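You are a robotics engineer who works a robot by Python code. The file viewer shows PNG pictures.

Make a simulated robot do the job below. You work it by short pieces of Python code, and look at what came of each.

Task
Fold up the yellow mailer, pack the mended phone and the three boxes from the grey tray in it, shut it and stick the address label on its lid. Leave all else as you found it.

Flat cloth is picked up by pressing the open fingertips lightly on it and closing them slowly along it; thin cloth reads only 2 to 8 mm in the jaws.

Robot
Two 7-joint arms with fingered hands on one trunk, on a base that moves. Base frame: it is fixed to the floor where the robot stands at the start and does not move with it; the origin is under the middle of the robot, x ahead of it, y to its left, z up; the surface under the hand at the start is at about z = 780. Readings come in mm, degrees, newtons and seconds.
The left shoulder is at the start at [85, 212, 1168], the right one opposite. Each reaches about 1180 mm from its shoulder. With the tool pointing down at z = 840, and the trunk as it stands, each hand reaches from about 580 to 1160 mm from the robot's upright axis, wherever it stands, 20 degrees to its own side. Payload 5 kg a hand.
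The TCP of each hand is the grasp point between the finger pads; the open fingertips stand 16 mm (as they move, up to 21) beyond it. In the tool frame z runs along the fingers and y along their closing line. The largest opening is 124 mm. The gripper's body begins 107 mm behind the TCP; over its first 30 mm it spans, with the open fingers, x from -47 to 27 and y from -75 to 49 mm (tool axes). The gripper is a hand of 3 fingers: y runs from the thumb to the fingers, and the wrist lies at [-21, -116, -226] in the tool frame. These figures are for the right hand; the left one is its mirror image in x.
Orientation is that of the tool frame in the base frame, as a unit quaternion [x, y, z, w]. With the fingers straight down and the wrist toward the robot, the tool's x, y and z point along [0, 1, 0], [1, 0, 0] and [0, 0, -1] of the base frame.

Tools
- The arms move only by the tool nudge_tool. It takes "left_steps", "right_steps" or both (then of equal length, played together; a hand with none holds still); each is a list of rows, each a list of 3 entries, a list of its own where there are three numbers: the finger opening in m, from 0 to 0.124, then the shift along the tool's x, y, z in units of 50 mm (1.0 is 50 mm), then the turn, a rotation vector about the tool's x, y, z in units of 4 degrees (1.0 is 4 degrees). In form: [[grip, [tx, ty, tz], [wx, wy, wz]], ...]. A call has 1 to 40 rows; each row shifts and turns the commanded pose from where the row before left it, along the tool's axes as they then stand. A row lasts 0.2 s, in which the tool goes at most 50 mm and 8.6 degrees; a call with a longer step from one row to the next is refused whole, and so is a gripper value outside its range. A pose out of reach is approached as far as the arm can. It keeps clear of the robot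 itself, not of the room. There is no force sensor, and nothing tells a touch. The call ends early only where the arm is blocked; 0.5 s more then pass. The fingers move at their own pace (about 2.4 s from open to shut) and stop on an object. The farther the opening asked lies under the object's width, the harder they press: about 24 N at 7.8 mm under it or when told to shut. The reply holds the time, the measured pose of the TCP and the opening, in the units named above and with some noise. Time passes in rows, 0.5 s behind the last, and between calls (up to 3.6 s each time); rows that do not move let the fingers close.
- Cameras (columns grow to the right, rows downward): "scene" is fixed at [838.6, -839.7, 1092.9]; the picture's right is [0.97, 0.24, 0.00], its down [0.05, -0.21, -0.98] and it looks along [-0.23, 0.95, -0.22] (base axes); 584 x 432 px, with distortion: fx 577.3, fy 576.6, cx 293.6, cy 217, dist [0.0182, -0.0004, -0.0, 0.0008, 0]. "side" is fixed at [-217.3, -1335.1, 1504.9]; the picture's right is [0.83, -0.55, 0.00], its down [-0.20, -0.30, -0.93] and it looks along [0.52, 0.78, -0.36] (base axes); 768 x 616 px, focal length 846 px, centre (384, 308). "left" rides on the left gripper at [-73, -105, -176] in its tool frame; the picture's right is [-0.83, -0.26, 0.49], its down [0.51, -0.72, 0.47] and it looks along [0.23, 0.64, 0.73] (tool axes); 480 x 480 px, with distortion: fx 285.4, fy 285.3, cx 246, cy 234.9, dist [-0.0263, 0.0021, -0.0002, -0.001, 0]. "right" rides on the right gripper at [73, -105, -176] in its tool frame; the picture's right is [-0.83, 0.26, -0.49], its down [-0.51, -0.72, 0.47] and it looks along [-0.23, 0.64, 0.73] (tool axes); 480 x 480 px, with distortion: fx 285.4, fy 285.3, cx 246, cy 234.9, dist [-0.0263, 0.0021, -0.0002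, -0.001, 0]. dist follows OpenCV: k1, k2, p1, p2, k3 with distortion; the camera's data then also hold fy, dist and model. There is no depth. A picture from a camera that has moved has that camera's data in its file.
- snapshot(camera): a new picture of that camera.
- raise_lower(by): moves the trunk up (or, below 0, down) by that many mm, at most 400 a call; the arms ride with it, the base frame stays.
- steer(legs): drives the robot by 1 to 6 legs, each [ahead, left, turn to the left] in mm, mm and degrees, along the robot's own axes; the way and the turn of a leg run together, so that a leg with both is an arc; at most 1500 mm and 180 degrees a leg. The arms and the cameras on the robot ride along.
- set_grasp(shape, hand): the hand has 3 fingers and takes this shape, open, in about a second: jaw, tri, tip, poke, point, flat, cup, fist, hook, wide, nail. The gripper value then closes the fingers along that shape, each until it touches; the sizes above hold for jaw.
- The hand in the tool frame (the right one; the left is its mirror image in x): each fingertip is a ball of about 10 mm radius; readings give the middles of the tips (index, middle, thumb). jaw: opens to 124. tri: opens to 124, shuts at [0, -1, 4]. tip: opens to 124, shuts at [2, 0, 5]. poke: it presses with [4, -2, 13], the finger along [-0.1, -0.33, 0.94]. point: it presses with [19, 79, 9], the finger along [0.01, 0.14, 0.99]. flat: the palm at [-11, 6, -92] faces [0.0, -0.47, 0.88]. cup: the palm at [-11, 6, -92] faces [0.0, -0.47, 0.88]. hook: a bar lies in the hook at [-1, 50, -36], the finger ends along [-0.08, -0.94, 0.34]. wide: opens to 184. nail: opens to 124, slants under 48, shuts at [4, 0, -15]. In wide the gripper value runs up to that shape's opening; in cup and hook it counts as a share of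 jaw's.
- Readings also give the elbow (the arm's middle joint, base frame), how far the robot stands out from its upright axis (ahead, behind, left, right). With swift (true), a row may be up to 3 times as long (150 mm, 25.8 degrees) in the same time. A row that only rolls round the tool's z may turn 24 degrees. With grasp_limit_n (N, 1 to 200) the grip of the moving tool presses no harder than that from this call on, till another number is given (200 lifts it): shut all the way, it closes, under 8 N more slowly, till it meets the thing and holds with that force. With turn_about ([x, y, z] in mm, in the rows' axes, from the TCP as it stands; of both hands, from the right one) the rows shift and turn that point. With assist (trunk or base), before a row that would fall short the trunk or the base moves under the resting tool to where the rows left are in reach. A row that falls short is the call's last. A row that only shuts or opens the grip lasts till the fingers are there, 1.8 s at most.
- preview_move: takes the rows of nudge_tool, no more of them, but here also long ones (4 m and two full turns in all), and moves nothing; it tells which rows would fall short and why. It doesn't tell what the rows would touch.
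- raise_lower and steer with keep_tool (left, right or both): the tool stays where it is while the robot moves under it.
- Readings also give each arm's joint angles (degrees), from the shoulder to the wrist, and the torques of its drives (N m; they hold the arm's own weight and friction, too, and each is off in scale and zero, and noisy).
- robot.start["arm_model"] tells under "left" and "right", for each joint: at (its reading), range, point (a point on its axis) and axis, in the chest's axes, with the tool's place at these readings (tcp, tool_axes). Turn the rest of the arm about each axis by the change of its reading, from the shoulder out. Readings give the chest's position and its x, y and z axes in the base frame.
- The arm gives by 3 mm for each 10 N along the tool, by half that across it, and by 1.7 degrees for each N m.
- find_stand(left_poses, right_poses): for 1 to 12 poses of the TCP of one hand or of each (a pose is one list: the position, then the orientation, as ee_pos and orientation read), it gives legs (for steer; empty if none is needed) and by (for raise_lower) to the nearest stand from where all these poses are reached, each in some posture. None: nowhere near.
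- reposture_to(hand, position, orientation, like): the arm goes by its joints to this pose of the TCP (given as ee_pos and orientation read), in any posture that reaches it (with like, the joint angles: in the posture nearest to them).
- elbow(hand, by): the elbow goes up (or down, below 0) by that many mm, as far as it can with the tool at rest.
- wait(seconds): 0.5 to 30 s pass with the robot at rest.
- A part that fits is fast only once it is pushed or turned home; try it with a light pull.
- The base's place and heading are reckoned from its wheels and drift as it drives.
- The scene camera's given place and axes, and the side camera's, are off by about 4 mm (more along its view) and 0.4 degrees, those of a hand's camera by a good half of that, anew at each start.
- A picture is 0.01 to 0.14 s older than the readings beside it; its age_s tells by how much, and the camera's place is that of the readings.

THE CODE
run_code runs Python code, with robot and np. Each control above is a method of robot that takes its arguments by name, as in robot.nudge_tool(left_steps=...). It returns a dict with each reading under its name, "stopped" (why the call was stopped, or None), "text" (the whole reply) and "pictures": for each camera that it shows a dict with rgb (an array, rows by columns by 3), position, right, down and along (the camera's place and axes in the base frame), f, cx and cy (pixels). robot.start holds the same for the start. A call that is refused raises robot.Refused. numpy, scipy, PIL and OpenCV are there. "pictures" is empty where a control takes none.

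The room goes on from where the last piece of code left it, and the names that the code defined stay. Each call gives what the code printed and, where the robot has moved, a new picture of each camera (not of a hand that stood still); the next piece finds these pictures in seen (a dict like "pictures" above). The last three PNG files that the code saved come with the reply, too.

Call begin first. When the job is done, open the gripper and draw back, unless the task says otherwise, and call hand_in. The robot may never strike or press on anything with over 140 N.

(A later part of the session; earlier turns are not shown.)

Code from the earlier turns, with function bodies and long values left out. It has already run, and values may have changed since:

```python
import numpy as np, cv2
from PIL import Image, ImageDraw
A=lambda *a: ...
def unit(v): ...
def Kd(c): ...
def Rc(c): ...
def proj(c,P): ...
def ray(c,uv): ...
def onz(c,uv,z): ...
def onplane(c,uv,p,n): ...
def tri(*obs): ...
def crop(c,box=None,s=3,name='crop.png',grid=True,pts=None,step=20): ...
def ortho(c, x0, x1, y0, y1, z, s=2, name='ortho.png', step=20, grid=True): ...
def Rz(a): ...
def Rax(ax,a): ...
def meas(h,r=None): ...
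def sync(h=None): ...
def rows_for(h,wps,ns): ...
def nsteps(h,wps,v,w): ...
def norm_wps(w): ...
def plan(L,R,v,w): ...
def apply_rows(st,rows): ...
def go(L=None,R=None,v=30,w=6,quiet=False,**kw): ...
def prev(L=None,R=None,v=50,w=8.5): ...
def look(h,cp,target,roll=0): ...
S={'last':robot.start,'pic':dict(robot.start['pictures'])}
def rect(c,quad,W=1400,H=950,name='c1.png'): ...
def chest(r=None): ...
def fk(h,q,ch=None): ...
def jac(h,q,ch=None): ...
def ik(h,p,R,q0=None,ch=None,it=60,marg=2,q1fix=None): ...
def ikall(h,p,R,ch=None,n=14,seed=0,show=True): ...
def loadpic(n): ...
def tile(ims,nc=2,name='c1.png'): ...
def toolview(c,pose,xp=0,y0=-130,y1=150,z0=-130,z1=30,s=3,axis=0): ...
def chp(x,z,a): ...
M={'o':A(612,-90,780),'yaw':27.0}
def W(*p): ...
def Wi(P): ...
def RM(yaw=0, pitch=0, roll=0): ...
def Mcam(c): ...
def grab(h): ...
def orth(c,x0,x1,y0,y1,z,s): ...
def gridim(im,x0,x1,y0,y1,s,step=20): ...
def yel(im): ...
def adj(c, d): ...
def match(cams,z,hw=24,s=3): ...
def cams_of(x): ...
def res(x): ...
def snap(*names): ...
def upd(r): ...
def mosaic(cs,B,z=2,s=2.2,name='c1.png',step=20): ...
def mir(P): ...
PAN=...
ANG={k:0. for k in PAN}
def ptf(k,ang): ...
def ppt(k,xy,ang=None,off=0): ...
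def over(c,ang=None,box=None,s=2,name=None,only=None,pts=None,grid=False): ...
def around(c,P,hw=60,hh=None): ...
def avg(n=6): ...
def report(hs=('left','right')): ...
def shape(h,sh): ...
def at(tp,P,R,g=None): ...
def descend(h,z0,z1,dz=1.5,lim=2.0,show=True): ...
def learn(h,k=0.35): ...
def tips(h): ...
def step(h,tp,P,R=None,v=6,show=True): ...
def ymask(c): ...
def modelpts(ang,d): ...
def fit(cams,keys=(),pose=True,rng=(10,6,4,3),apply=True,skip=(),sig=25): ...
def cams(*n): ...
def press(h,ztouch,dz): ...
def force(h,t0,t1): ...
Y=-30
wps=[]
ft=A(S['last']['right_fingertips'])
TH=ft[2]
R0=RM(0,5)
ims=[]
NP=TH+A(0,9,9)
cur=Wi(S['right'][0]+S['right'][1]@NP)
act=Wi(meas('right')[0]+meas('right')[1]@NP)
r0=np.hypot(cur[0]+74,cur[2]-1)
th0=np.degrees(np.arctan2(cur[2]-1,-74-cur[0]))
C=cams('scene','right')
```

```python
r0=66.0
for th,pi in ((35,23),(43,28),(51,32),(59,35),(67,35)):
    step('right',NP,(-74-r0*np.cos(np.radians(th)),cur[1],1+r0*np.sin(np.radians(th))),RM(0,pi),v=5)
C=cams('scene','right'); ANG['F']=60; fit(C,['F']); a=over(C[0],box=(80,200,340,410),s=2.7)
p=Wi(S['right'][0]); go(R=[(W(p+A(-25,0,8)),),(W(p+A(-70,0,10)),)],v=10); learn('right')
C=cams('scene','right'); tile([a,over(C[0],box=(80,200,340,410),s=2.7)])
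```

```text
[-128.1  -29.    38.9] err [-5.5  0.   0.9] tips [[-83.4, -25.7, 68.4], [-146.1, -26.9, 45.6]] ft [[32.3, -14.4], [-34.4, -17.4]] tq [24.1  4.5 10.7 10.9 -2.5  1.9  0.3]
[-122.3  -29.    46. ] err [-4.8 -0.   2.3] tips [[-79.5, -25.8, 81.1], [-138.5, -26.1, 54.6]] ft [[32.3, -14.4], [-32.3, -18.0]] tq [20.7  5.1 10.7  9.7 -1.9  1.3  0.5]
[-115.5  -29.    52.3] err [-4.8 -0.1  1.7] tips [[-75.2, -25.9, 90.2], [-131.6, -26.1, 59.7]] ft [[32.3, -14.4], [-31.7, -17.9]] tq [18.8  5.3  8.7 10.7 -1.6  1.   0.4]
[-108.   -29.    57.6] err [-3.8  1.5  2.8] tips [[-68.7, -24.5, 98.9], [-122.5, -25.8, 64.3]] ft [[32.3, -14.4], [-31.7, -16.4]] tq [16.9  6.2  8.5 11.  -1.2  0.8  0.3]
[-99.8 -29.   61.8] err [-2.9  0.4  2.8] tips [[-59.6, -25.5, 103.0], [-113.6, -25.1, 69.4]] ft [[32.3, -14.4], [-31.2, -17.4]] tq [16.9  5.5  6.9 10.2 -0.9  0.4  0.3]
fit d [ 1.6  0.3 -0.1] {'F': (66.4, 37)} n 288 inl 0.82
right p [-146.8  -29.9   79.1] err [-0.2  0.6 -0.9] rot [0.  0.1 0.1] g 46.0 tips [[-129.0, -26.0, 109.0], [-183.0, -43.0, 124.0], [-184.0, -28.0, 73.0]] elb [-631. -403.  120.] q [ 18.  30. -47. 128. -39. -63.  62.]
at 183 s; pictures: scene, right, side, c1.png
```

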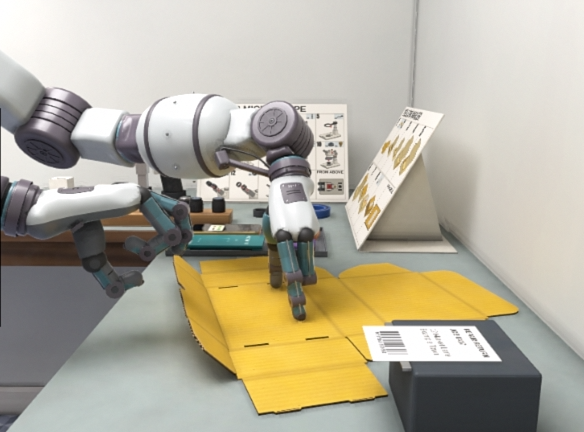

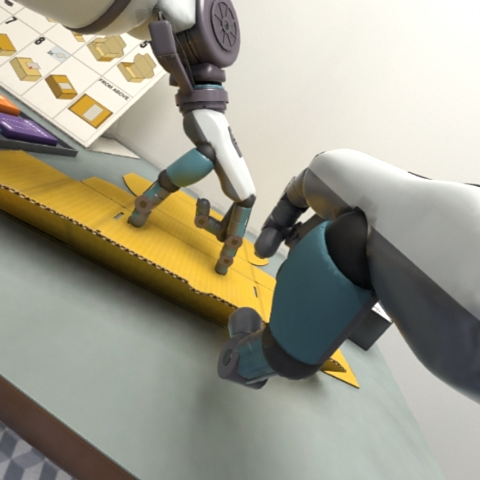

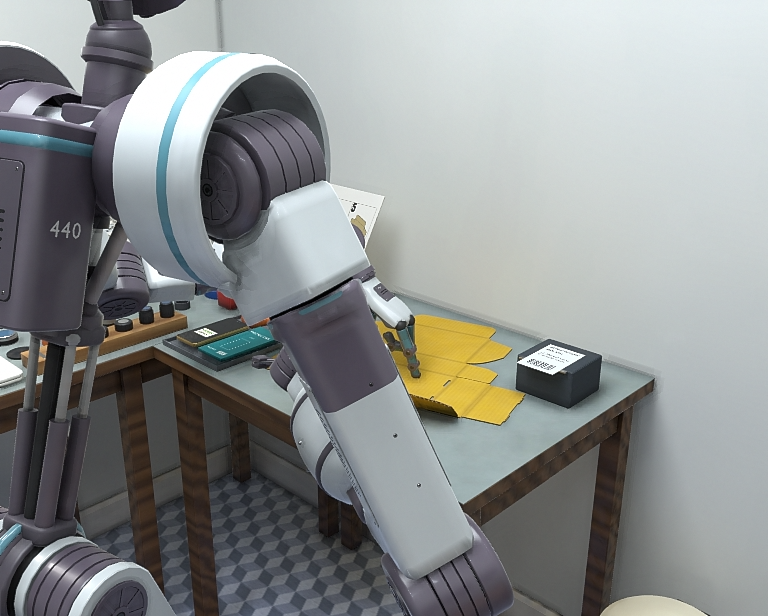

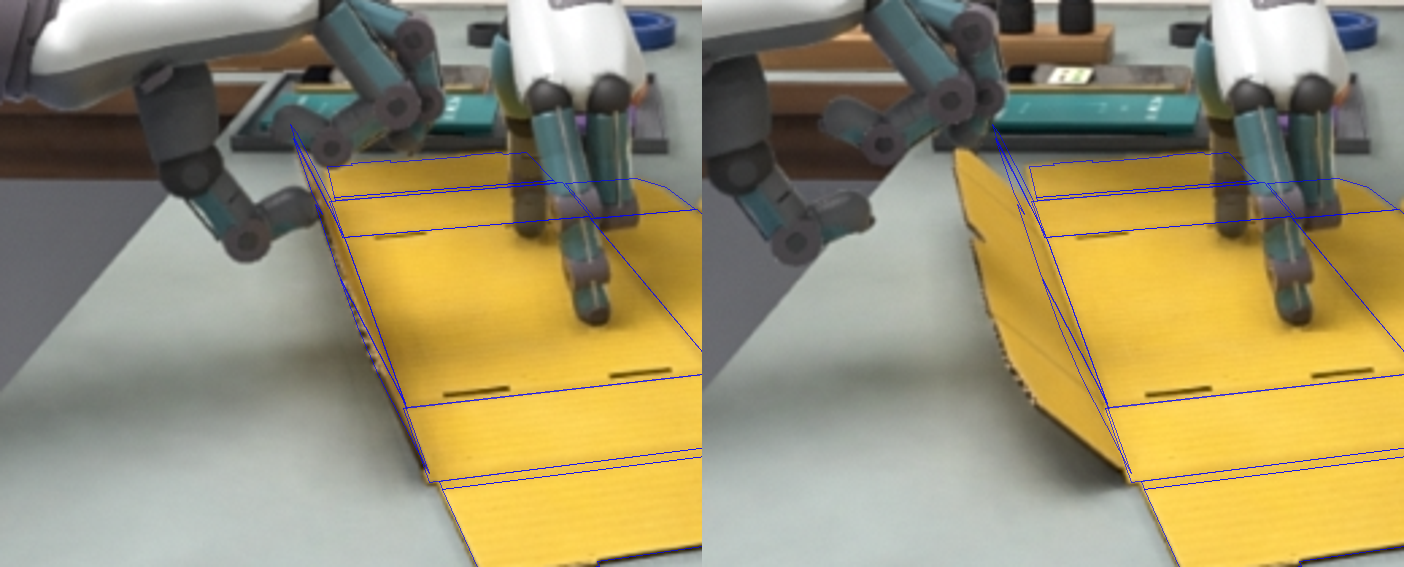

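```python
ANG['F']=45; C=cams(); fit(C,['F']); print(M)
```

```text
fit d [-3.2 -0.3  0.5] {'F': (44.1, 41)} n 275 inl 0.73
{'o': array([618.8, -80.3, 780. ]), 'yaw': np.float64(29.309331674000486)}
at 186 s; pictures: none, as the robot has not moved
```

```python
go(R=[(W(-160,-60,150),RM(0,15)),(W(-80,-200,170),RM(20,0))],v=30,quiet=True); learn('right')
p,R,_=S['left']; c0=M['o'].copy(); dy=27.1-M['yaw']; c1=W(-60,-30,0)
go(L=(c1+Rz(dy)@(p-c0)+A(0,0,2),Rz(dy)@R),v=6)
M['o']=c1; M['yaw']+=dy
C=cams(); fit(C,['F'],rng=(14,8,4,3)); print(M)
tile([over(C[0],box=(60,200,520,432),s=1.6),over(C[2],s=1.2)])
```

```text
left p [-22.9 -12.3  15.8] err [ 2.8 -0.5  7.3] rot [-0.4 -0.4  0.1] g 104.0 tips [[-26.0, -76.0, 11.0], [-10.0, -8.0, 72.0], [-22.0, 56.0, 13.0]] elb [-320.  406.  221.] q [ 59.  24. -53.  86.  73. -70. -50.]
fit d [ 3.3 31.8  1.1] {'F': (44.1, 0)} n 61 inl 0.57
{'o': array([ 569.7, -106. ,  780. ]), 'yaw': np.float64(28.18660104638045)}
at 196 s; pictures: scene, right, left, side, c1.png
```

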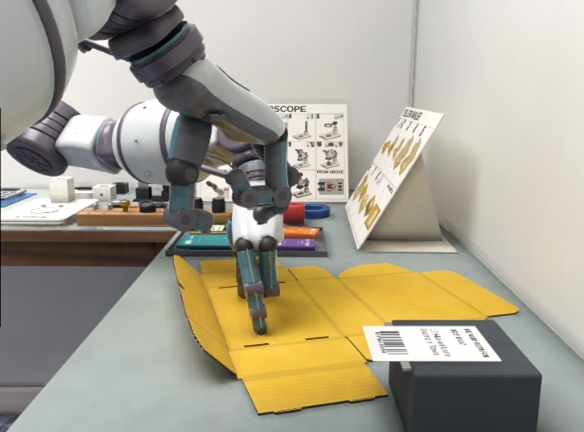

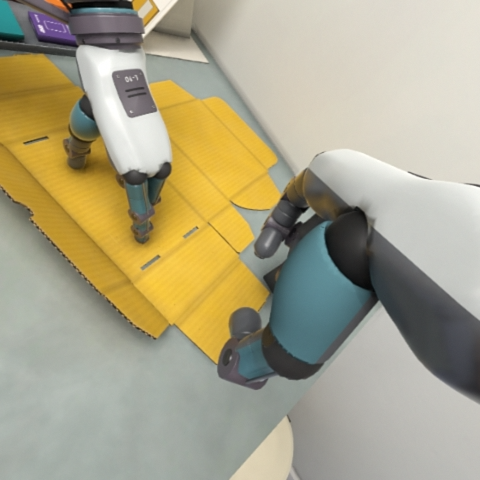

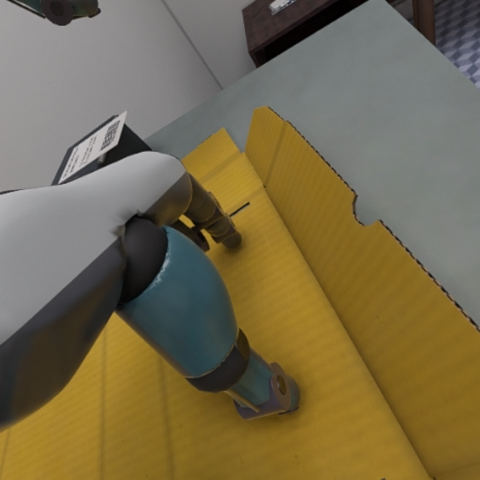

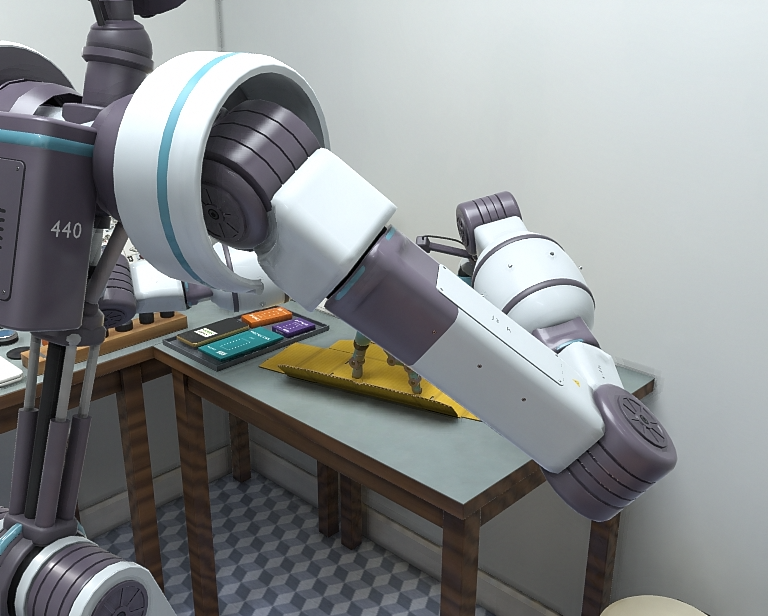

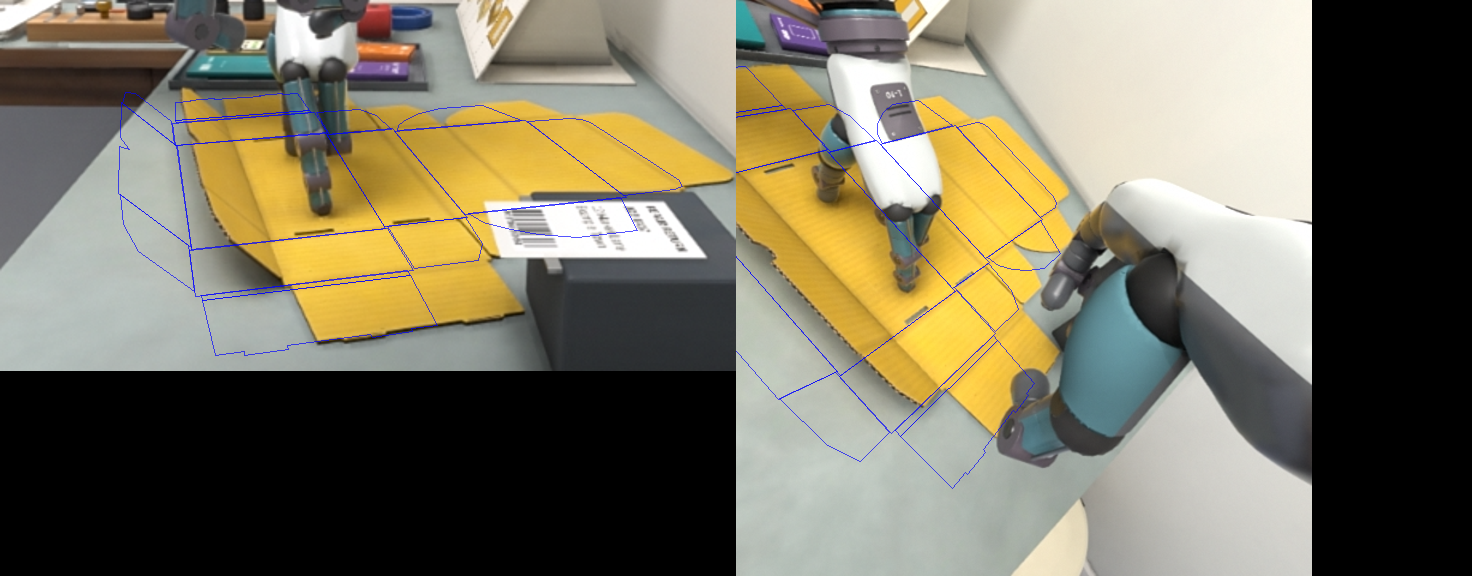

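```python
M['o']=A(618.8,-80.3,780.); M['yaw']=29.3; ANG['F']=44
p=Wi(S['left'][0]); go(L=[(W(p+A(0,0,40)),),(W(p[0]+30,150,170),RM(-50))],v=25,quiet=True); learn('left')
shape('right','jaw'); go(R=(None,None,0.04),quiet=True)
C=cams(); fit(C,['F']); print(M)
Rp=RM(0,90-ANG['F']); G=ppt('F',(-123,-35)); zt=(Rp[:,2])@Rz(M['yaw'])
go(R=[(W(G-zt*70+A(0,0,40)),Rp),(W(G-zt*55),Rp)],v=25); learn('right'); print(S['last']['right_fingertips'])
C=cams(); tile([over(C[0],box=(0,150,360,432),s=2)],1)
```

```text
fit d [ 0.7 -2.  -0.1] {'F': (44.3, 72)} n 458 inl 0.84
{'o': array([620.4, -81.7, 780. ]), 'yaw': np.float64(29.2196342405675)}
right p [-148.4  -34.7   73.1] err [ 0.   0.3 -0.6] rot [-0.   0.2 -0.1] g 40.4 tips [[-124.0, -27.0, 91.0], [-125.0, -51.0, 91.0], [-167.0, -35.0, 49.0]] elb [-750. -307.   94.] q [  2.  18. -32. 125. -57. -40.  62.]
[[7.8, 29.9, 4.2], [-16.2, 29.6, 4.4], [-0.1, -30.5, 3.5]]
at 212 s; pictures: scene, right, left, side, c1.png
```

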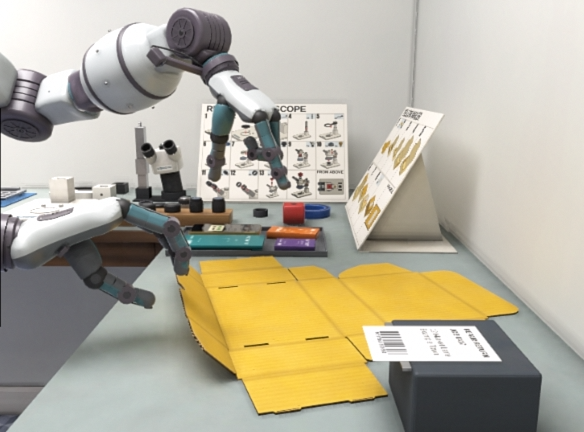

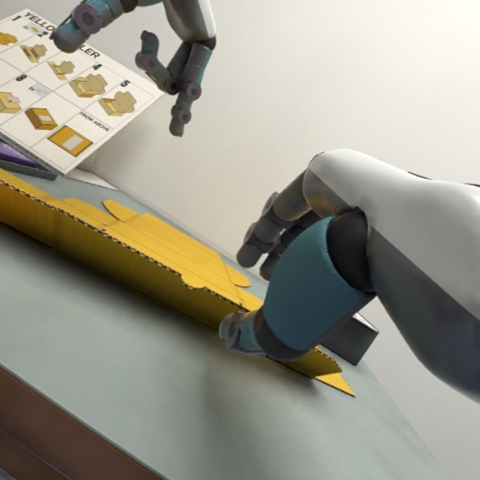

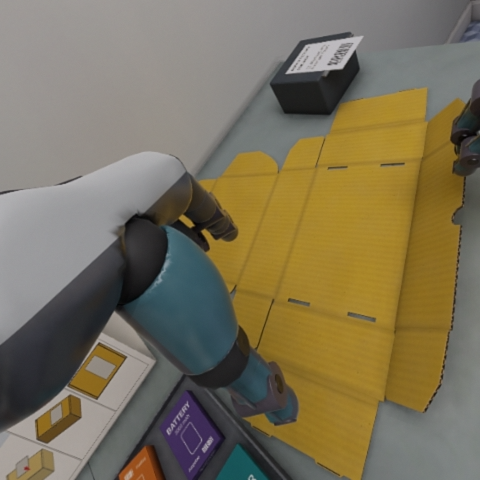

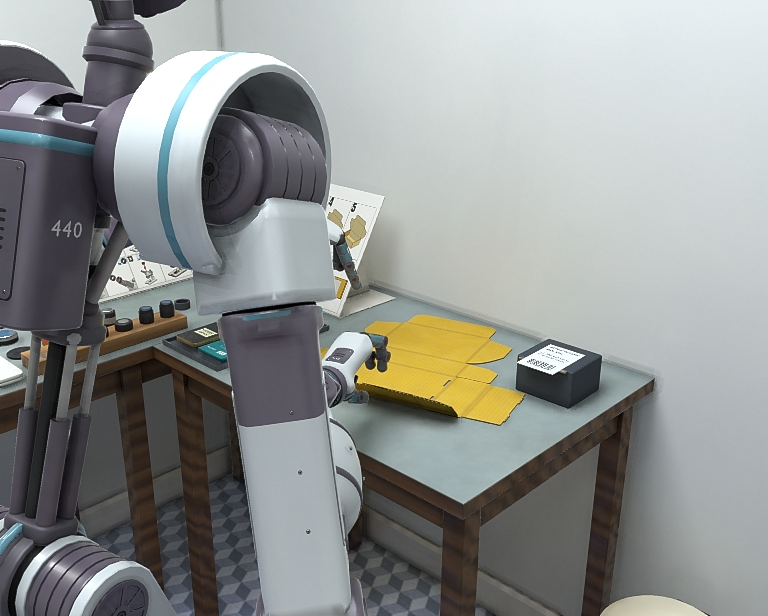

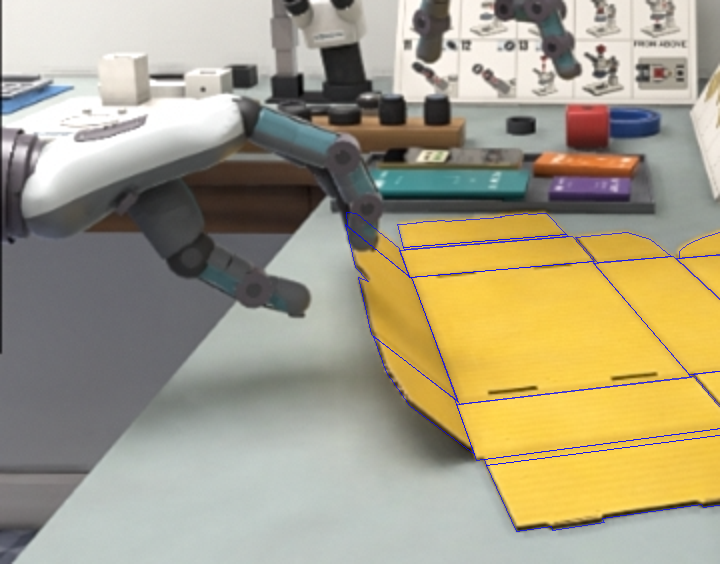

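```python
G=ppt('F',(-128,-35)); go(R=(None,None,0.022),quiet=True)
go(R=(W(G),Rp),v=12); go(R=(None,None,0.0),grasp_limit_n=12); upd(robot.wait(seconds=0.5)); report(['right'])
p,R,_=S['right']; c0=M['o'].copy(); dy=27.1-M['yaw']; c1=W(-60,-30,0)
go(R=(c1+Rz(dy)@(p-c0)+A(0,0,1),Rz(dy)@R),v=6)
M['o']=c1; M['yaw']+=dy
C=cams(); fit(C,['F'],rng=(14,8,4,3)); print(M)
tile([over(C[0],box=(60,200,520,432),s=1.6),over(C[1],s=1.0)])
```

```text
right p [-110.9  -35.7   37.8] err [ 1.7 -0.7 -0.9] rot [-0.   0.2 -0.1] g 21.1 tips [[-94.0, -27.0, 48.0], [-93.0, -51.0, 49.0], [-123.0, -35.0, 20.0]] elb [-730. -292.   88.] q [  5.  16. -31. 118. -58. -36.  65.]
right p [-112.9  -35.4   39.1] err [-0.2 -0.4  0.4] rot [-0.   0.2 -0.1] g 0.0 tips [[-104.0, -27.0, 42.0], [-104.0, -51.0, 42.0], [-118.0, -35.0, 29.0]] elb [-728. -291.   86.] q [  5.  16. -31. 118. -58. -36.  65.]
right p [-112.9  -35.5   39. ] err [-0.3 -0.5  0.3] rot [-0.1  0.2 -0.1] g 0.0 tips [[-104.0, -26.0, 42.0], [-103.0, -50.0, 40.0], [-119.0, -36.0, 30.0]] elb [-726. -289.   87.] q [  5.  16. -31. 118. -58. -36.  65.]
right p [-172.2  -61.6   39.5] err [ 1.7 -0.8 -0.2] rot [-0.2 -0.2  0.3] g 0.0 tips [[-165.0, -54.0, 42.0], [-163.0, -78.0, 41.0], [-178.0, -62.0, 30.0]] elb [-795. -304.  107.] q [ -4.  18. -29. 123. -65. -36.  70.]
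fit d [-3.2  6.3  3.4] {'F': (45.8, 12)} n 335 inl 0.78
{'o': array([ 576.9, -133. ,  780. ]), 'yaw': np.float64(30.4575105746084)}
at 225 s; pictures: scene, right, side, c1.png
```

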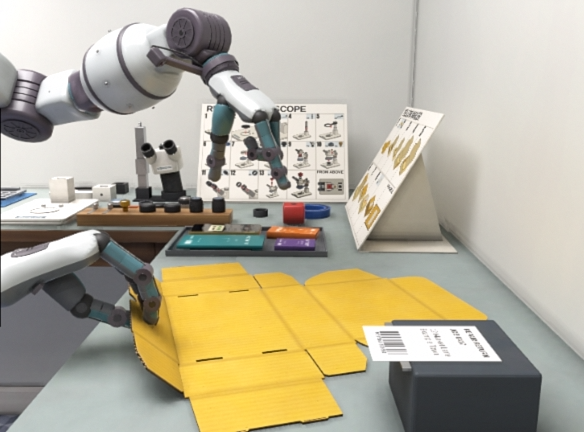

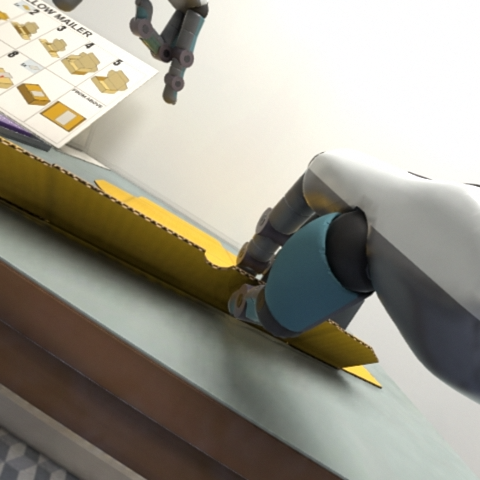

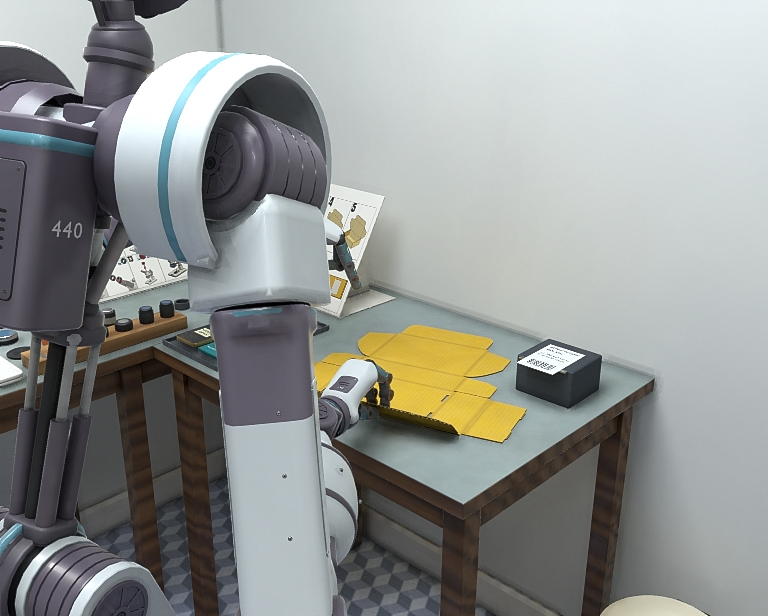

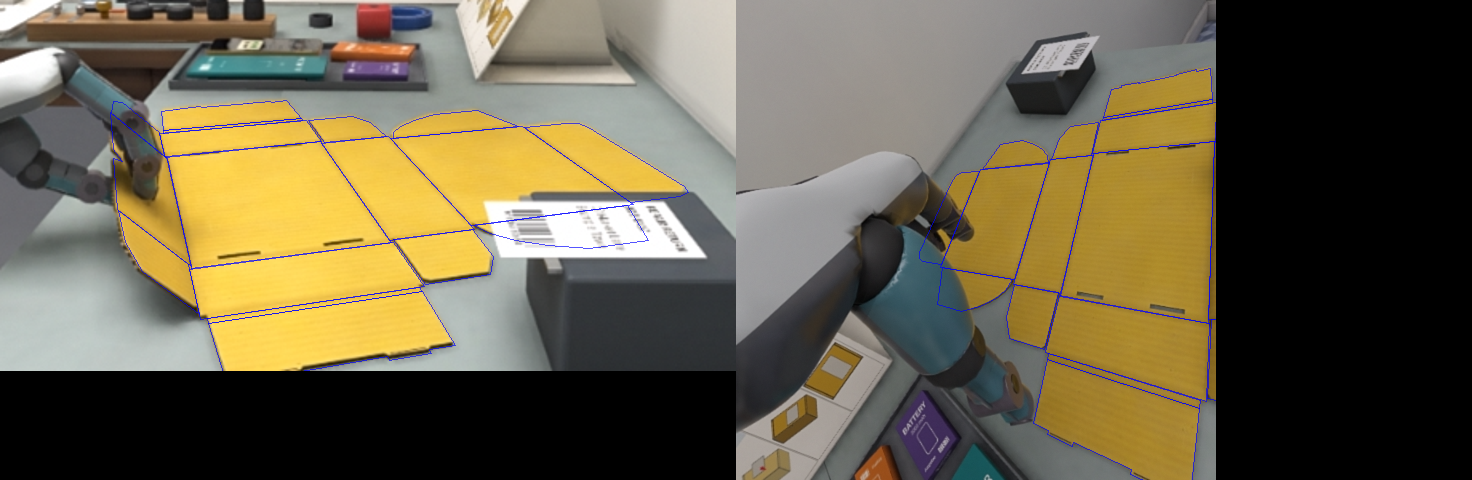

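```python
def Rm_(ax,a): return Rax(Rz(M['yaw'])@A(ax),a)
TM=A(0,0,3.3)
RLb=Rm_((0,1,0),25)@RM(-90)
wl=[(W(100,100,150),Rm_((0,1,0),12)@RM(-75)),at(TM,(118,5,60),RLb),at(TM,(118,5,20),RLb)]
prev(L=wl); ikall('left',wl[-1][0],RLb,n=6)
def swing(h,hinge,ax,angs,st=None,dR=1.0):
    p,R,_=st or S[h]; H=W(hinge); return [(H+Rm_(ax,a)@(p-H),Rm_(ax,a*dR)@R) for a in angs]
wr=swing('right',(74,0,1),(0,1,0),range(8,73,8)); prev(R=wr); print(Wi(wr[-1][0]))
```

```text
every row is in reach
left fingertips at the last pose, as now bent (base frame): [[710.0, -130.0, 800.0], [705.0, -46.0, 849.0], [640.0, -7.0, 801.0]]
  q [  66.   -2.  -17.   44.   54. -100.  -62.] elb [ 291.  -29. 1029.]
  q [ 72.   9. -50.  44.  87. -87. -57.] elb [ 282.   44. 1068.]
  q [ 75.  10. -58.  44.  94. -84. -57.] elb [ 283.   57. 1081.]
every row is in reach
right fingertips at the last pose, as now bent (base frame): [[641.0, -127.0, 962.0], [653.0, -148.0, 962.0], [631.0, -141.0, 971.0]]
[ 53.5 -34.8 189.5]
at 228 s; pictures: scene, side
```

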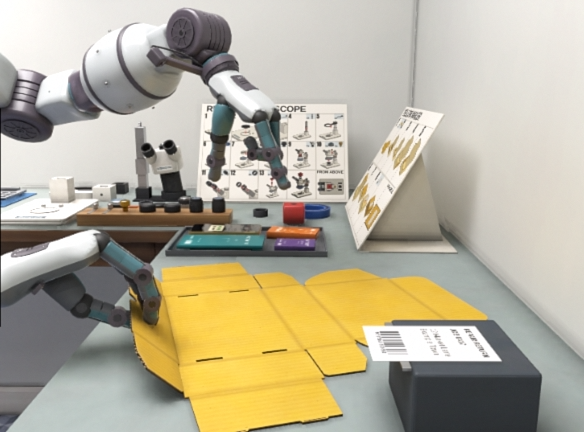

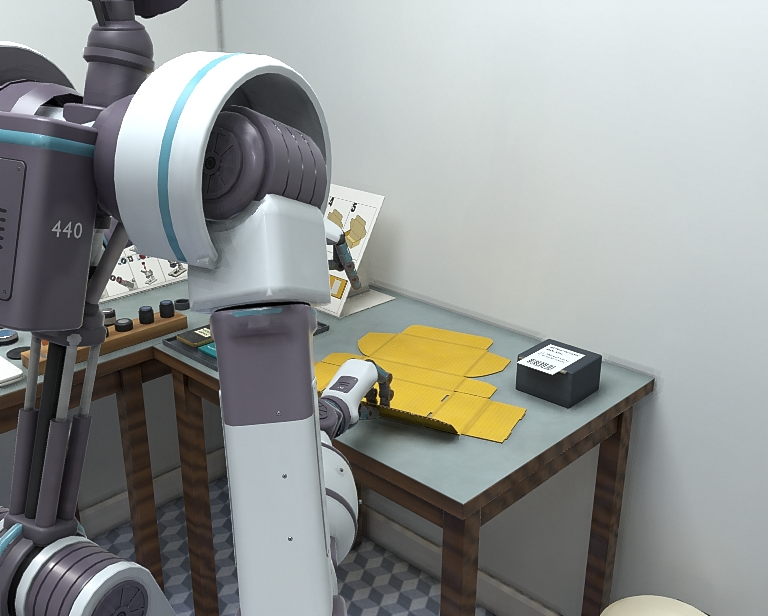

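```python
lib6=r'''
from matplotlib.path import Path as MP
'''
lib6=r'''
def _samp(P,d=4):
    P=np.array(P,np.float32); lo,hi=P.min(0),P.max(0); o=[]
    for x in np.arange(lo[0]+d/2,hi[0],d):
        for y in np.arange(lo[1]+d/2,hi[1],d):
            if cv2.pointPolygonTest(P,(float(x),float(y)),False)>=0: o.append((x,y))
    for a,b in zip(P,np.roll(P,-1,0)):
        n=int(np.linalg.norm(b-a)/2)+1; o+=[tuple(a+(b-a)*i/n) for i in range(n)]
    return np.array(o,float)
SAMP={k:_samp(v[3]) for k,v in PAN.items()}
CURL=[(-14,42,-38),(-13,3,-39),(-13,-4,-56)]
JW={0:([(0,-35,-65),(0,-16,-25),(0,-9,3)],[(8,32,-42),(8,18,-15),(7,8,5)],[(-16,42,-38),(-16,22,-7),(-16,7,4)]),
    60:([(0,-52,-65),(0,-50,-24),(0,-41,4)],[(8,54,-47),(8,50,-16),(8,39,5)],[(-16,70,-44),(-16,57,-8),(-16,39,4)]),
    124:([(0,-52,-65),(0,-65,-25),(0,-72,2)],[(9,62,-48),(9,70,-18),(9,71,4)],[(-16,80,-50),(-16,82,-14),(-16,72,5)]),
    184:([(0,-55,-62),(0,-82,-33),(0,-103,-19)],[(8,80,-66),(8,97,-43),(8,101,-19)],[(-15,90,-72),(-15,108,-40),(-15,102,-19)])}
def fingers(sh,g):
    g=g*1000
    def ip(T,g):
        ks=sorted(T); i=min(max(np.searchsorted(ks,g),1),len(ks)-1); t=(g-ks[i-1])/(ks[i]-ks[i-1]); return (1-t)*A(T[ks[i-1]])+t*A(T[ks[i]])
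    if sh in('jaw','wide','tri'): return ip(JW,g)
    if sh=='tip' or (sh=='nail' and g>65):
        f=ip(JW,g); f[1,:,0]=[6,4,2]; f[2]=CURL; return f
    if sh=='nail': return ip({0:([(2,-45,-65),(2,-35,-24),(2,-8,-16)],[(8,45,-48),(8,28,-24),(8,7,-14)],CURL),47:([(2,-58,-65),(2,-61,-24),(2,-34,-16)],[(6,68,-52),(5,53,-24),(4,33,-14)],CURL)},g)
    if sh=='poke': return A([[(5,-50,-68),(7,-23,-37),(8,-4,-50)],[(8,17,-46),(6,8,-17),(5,1,4)],CURL])
    if sh=='point': return A([[(18,-28,-58),(22,9,-36),(23,37,-32)],[(17,70,-54),(18,78,-23),(19,78,0)],[(-14,30,-39),(-14,-6,-50),(-14,-8,-68)]])
    if sh=='flat': return A([[(35,0,-95),(45,40,-68),(50,69,-58)],[(12,78,-65),(14,102,-43),(16,118,-30)],[(-15,82,-62),(-15,112,-38),(-15,130,-24)]])
def caps(h,p,R,sh,g,el=None):
    th,ix,md=fingers(sh,g); T=[('palm',(-2,-70,-180),(8,38,-102),24),('palm',(-28,-70,-180),(-17,38,-102),24),('wrist',(-21,-116,-226),(-21,-85,-186),48),('cam',(73,-105,-176),(66,-120,-195),20),('cam',(66,-120,-195),(0,-110,-215),10),
      ('th0',(0,-35,-120),th[0],20),('th1',th[0],th[1],12),('th2',th[1],th[2],11),('ix0',(8,42,-98),ix[0],12),('ix1',ix[0],ix[1],11),('ix2',ix[1],ix[2],9.5),('md0',(-17,45,-98),md[0],12),('md1',md[0],md[1],11),('md2',md[1],md[2],10)]
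    m=A(-1,1,1) if h=='left' else A(1,1,1); o=[(n,Wi(p+R@(A(a)*m)),Wi(p+R@(A(b)*m)),r) for n,a,b,r in T]
    if el is not None:
        w=Wi(p+R@(A(-21,-149,-270)*m)); e=Wi(el); o+=[('w6',w,w,55),('fore',w,e,48),('bulge',w+(e-w)*.3,w+(e-w)*.5,80),('elb',e,e,75)]
    return o
def segd(P,a,b):
    d=b-a; t=np.clip(((P-a)@d)/max(d@d,1e-9),0,1); return np.linalg.norm(P-a-t[:,None]*d,axis=1)
def clear(h,p=None,R=None,sh=None,g=None,ang=None,el='ik',lim=15,T=None,extra=None,show=True,skip=()):
    if p is None: p,R=S[h][:2]; el=A(S['last'][h+'_elbow']) if isinstance(el,str) else el
    sh=sh or S.get(h+'shape','jaw'); g=S[h][2] if g is None else g; a=dict(ANG); a.update(ang or {}); note=''
    if isinstance(el,str):
        q,e,el=ik(h,p,R)
        if e>2: note=f' IKFAIL {e:.0f}'
    C=caps(h,p,R,sh,g,el); out=[]
    PT={k:ppt(k,SAMP[k],a) for k in PAN if k not in skip}
    if T is not None: PT={k:(v@T[0].T+T[1]) for k,v in PT.items()}
    PT.update(extra or {})
    for n,a_,b_,r in C:
        best=min((segd(P,a_,b_).min()-r-1,k) for k,P in PT.items()); zt=min(a_[2],b_[2])-r
        if best[0]<lim: out.append(f'{n}-{best[1]}:{best[0]:.0f}')
        elif zt<lim and n not in('elb','fore'): out.append(f'{n}-table:{zt:.0f}')
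    if show: print(h,Wi(p).round(0),' '.join(out) or 'clear',note)
    return out
def handsep(pl,Rl,pr,Rr,gl=None,gr=None,shl=None,shr=None):
    CL=caps('left',pl,Rl,shl or S.get('leftshape','jaw'),S['left'][2] if gl is None else gl,ik('left',pl,Rl)[2]); CR=caps('right',pr,Rr,shr or S.get('rightshape','jaw'),S['right'][2] if gr is None else gr,ik('right',pr,Rr)[2])
    return min((round(segd(a+np.linspace(0,1,12)[:,None]*(b-a),c,d).min()-r-s),n,m) for n,a,b,r in CL for m,c,d,s in CR)
def showcaps(c,h,s=1.5,name=None):
    im=crop(c,None,s,None,False); d=ImageDraw.Draw(im)
    for n,a,b,r in caps(h,*meas(h),S.get(h+'shape','jaw'),S[h][2],A(S['last'][h+'_elbow'])):
        for P in (a,b):
            u,v=(proj(c,W(P))[0]+.5)*s; rr=r*c['f']/((W(P)-c['position'])@c['along'])*s
            if rr>0: d.ellipse([u-rr,v-rr,u+rr,v+rr],outline=(255,0,0))
    return im
'''
open('lib6.py','w').write(lib6); exec(lib6)
c=snap('scene'); showcaps(c,'left',2).crop((0,0,700,450)).save('c1.png')
def Tsw(a): R=Rax([0,1,0],a); H=A(74,0,1); return R,H-R@H
for lean,Yc,g in ((25,5,.124),(25,40,.1),(15,40,.1)):
  RLb=Rm_((0,1,0),lean)@RM(-90); pl=at(TM,(118,Yc,11),RLb)[0]
  for a in (50,60):
    clear('left',pl,RLb,'tip',g,ang={'B':a},T=Tsw(a),lim=30,skip=('B','lid','eBL','DL')); print(handsep(pl,RLb,*swing('right',(74,0,1),(0,1,0),[a])[0],gl=g))
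```

```text
left [119.   5.  14.] th1-table:25 th2-table:1 ix1-table:21 ix2-table:2 
(123, 'palm', 'md0')
left [119.   5.  14.] th1-table:25 th2-table:1 ix1-table:21 ix2-table:2 bulge-eFL:25 
(99, 'palm', 'md0')
left [119.  40.  14.] th1-table:24 th2-table:0 ix1-table:20 ix2-table:1 
(130, 'palm', 'md0')
left [119.  40.  14.] th1-table:24 th2-table:0 ix1-table:20 ix2-table:1 
(108, 'palm', 'md0')
left [119.  40.  14.] th1-table:26 th2-table:1 ix1-table:21 ix2-table:1 
(114, 'palm', 'md0')
left [119.  40.  14.] th1-table:26 th2-table:1 ix1-table:21 ix2-table:1 
(94, 'palm', 'ix0')
at 230 s; pictures: c1.png
```

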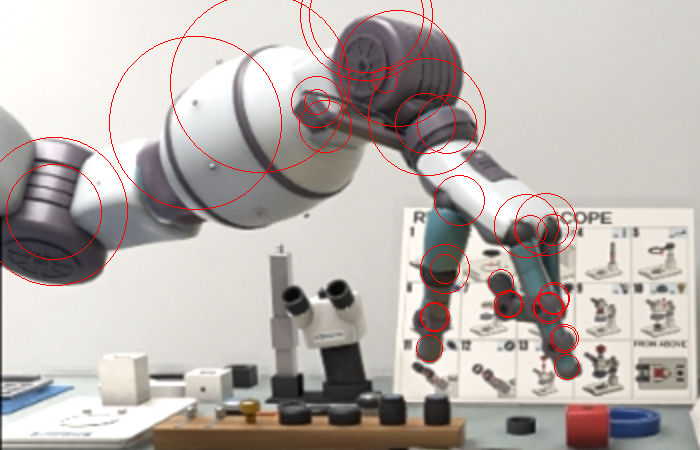

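```python
lib6=lib6.replace("A(-21,-149,-270)","A(-21,-116,-226)").replace("('wrist',(-21,-116,-226),(-21,-85,-186),48)","('wrist',(-21,-95,-198),(-21,-80,-178),38)").replace("('w6',w,w,55)","('w6',w,w,52)")
open('lib6.py','w').write(lib6); exec(lib6)
RLb=Rm_((0,1,0),22)@RM(-90); pl=at(TM,(115,30,11),RLb)[0]
clear('left',pl,RLb,'tip',.124,ang={'B':62},T=Tsw(62),lim=40,skip=('B','lid','eBL','DL'))
go(L=[(W(100,100,150),Rm_((0,1,0),12)@RM(-75)),at(TM,(115,30,60),RLb)],v=25,quiet=True); learn('left')
go(L=at(TM,(115,30,25),RLb),quiet=True); learn('left')
press('left',14.5,6)
S['rB0']=[x for x in S['right']]
go(R=swing('right',(74,0,1),(0,1,0),[4,10,16,23,30]),v=14)
```

```text
left [116.  30.  14.] th1-table:25 th2-base:31 ix1-table:21 ix2-base:30 md0-table:32 md1-table:33 md2-table:35 fore-eFL:34 bulge-eFL:2 
left p [116.7  29.2  13.6] err [ 0.2 -0.6  5.1] rot [ 0.  -0.2 -0.2] g 115.9 tips [[114.0, -40.0, 10.0], [150.0, 34.0, 61.0], [114.0, 103.0, 14.0]] elb [-181.  326.  276.] q [ 70.  11. -48.  48.  84. -86. -58.]
 force~ [-0.  -1.  12.6] [[-1.0, 69.0, 3.7], [12.9, -5.0, -56.5], [-2.7, -73.5, 1.2]]
right p [-67.6 -35.1 125.7] err [-0.2 -0.2 -1.7] rot [-0.1 -0.1  0.4] g 0.0 tips [[-59.0, -27.0, 124.0], [-59.0, -52.0, 123.0], [-77.0, -35.0, 120.0]] elb [-545. -274.   87.] q [ 21.  18. -30. 133. -13. -82.  32.]
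at 241 s; pictures: scene, right, left, side
```

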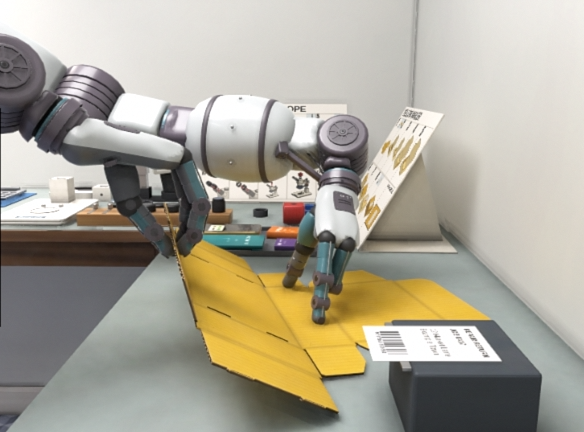

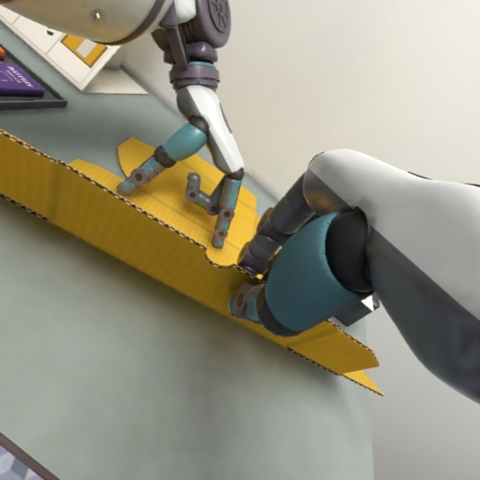

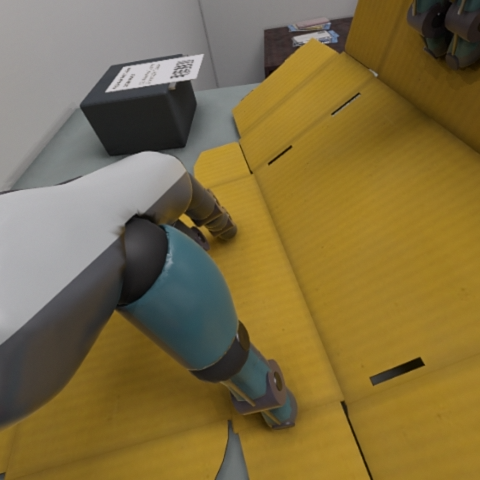

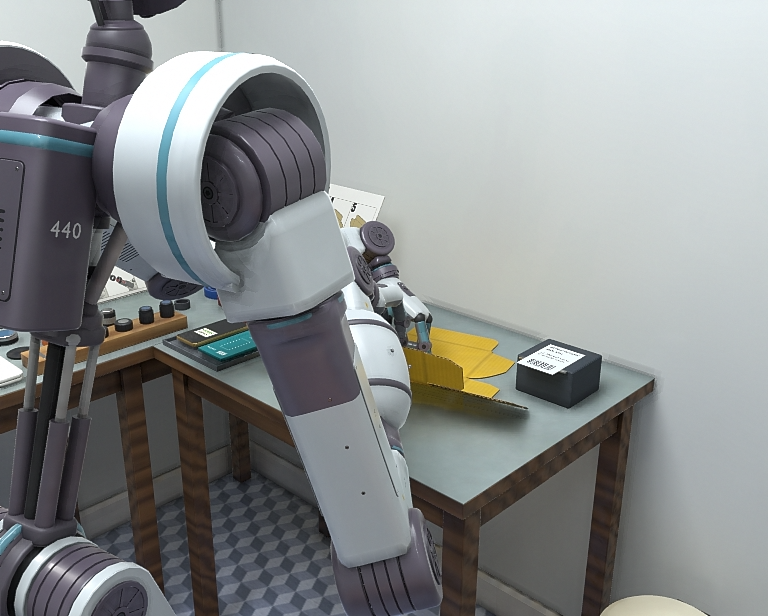

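```python
r=upd(robot.elbow(hand='left',by=90)); print(r['stopped']); report(['left'])
for a in (55,62,68): clear('left',ang={'B':a},T=Tsw(a),lim=25,skip=('B','lid','eBL','DL'))
wr=swing('right',(74,0,1),(0,1,0),[37,44,50,56,62],st=S['rB0'])
go(R=wr,v=14)
```

```text
None
left p [119.1  29.4  14.4] err [ 2.7 -0.4  5.9] rot [-0.8 -0.2 -0. ] g 105.4 tips [[116.0, -34.0, 11.0], [152.0, 35.0, 62.0], [118.0, 100.0, 13.0]] elb [-137.  366.  356.] q [ 84.  17. -87.  49. 121. -70. -62.]
left [116.  30.   8.] th1-table:20 th2-table:-4 ix1-table:16 ix2-table:-4 
left [116.  30.   8.] th1-table:20 th2-table:-4 ix1-table:16 ix2-table:-4 
left [116.  30.   8.] th1-table:20 th2-table:-4 ix1-table:16 ix2-table:-4 bulge-eFL:22 
right p [ 21.1 -35.6 182.6] err [ 0.1 -0.8 -0.5] rot [ 0.2 -0.3  0.3] g 0.0 tips [[28.0, -28.0, 177.0], [26.0, -52.0, 177.0], [10.0, -35.0, 182.0]] elb [-314. -266.  176.] q [  52.   15.  -30.  110.   19. -114.   32.]
at 249 s; pictures: scene, right, left, side
```

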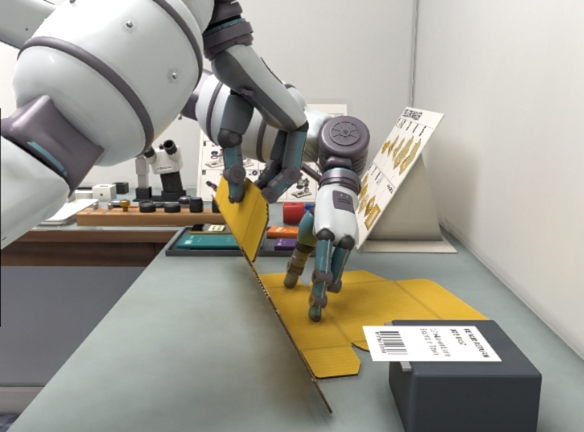

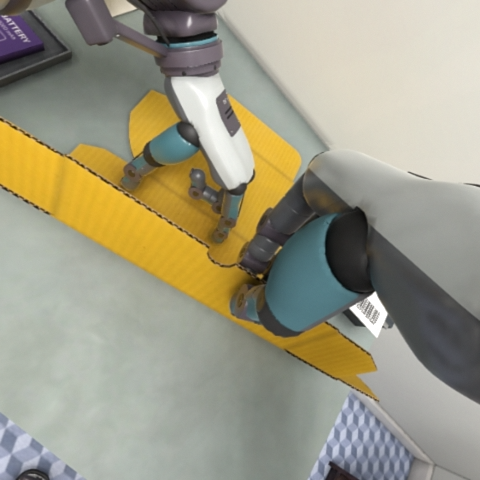

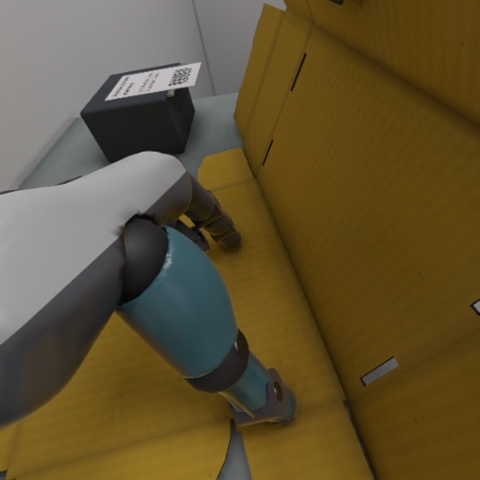

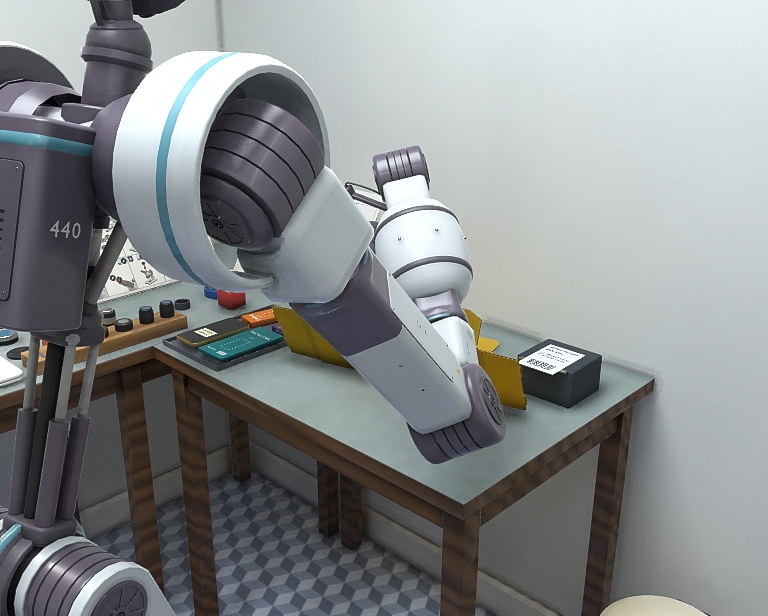

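```python
w70=swing('right',(74,0,1),(0,1,0),[70],st=S['rB0'])[0][0]
go(R=(w70,),v=10,quiet=True)
go(R=swing('right',(74,0,1),(0,1,0),[62,54,47],st=S['rB0']),v=14,quiet=True)
p=Wi(S['left'][0])
go(L=[(W(p+A(12,0,50)),),(W(p+A(15,60,130)),),(W(60,290,200),RM(-60))],v=22); learn('left')
go(R=swing('right',(74,0,1),(0,1,0),[40,32,24,16,8,0],st=S['rB0']),v=14)
ANG['B']=40; C=cams(); tile([over(C[0],box=(60,100,520,432),s=1.6),over(C[1],s=1.1)])
```

```text
left p [ 59.6 290.1 200.2] err [-0.4  0.1  0.2] rot [ 0.1 -0.2  0.4] g 123.7 tips [[95.0, 229.0, 197.0], [68.0, 301.0, 257.0], [23.0, 352.0, 198.0]] elb [-314.  688.  499.] q [ 96.  65. -90. 106.  94. -46. -20.]
right p [-109.6  -36.    38.4] err [ 2.  -1.2 -1.3] rot [-0.5 -0.1  0.1] g 0.0 tips [[-101.0, -28.0, 42.0], [-103.0, -52.0, 40.0], [-116.0, -34.0, 29.0]] elb [-666. -358.  123.] q [  6.  30. -42. 123. -65. -51.  80.]
at 262 s; pictures: scene, right, left, side, c1.png
```

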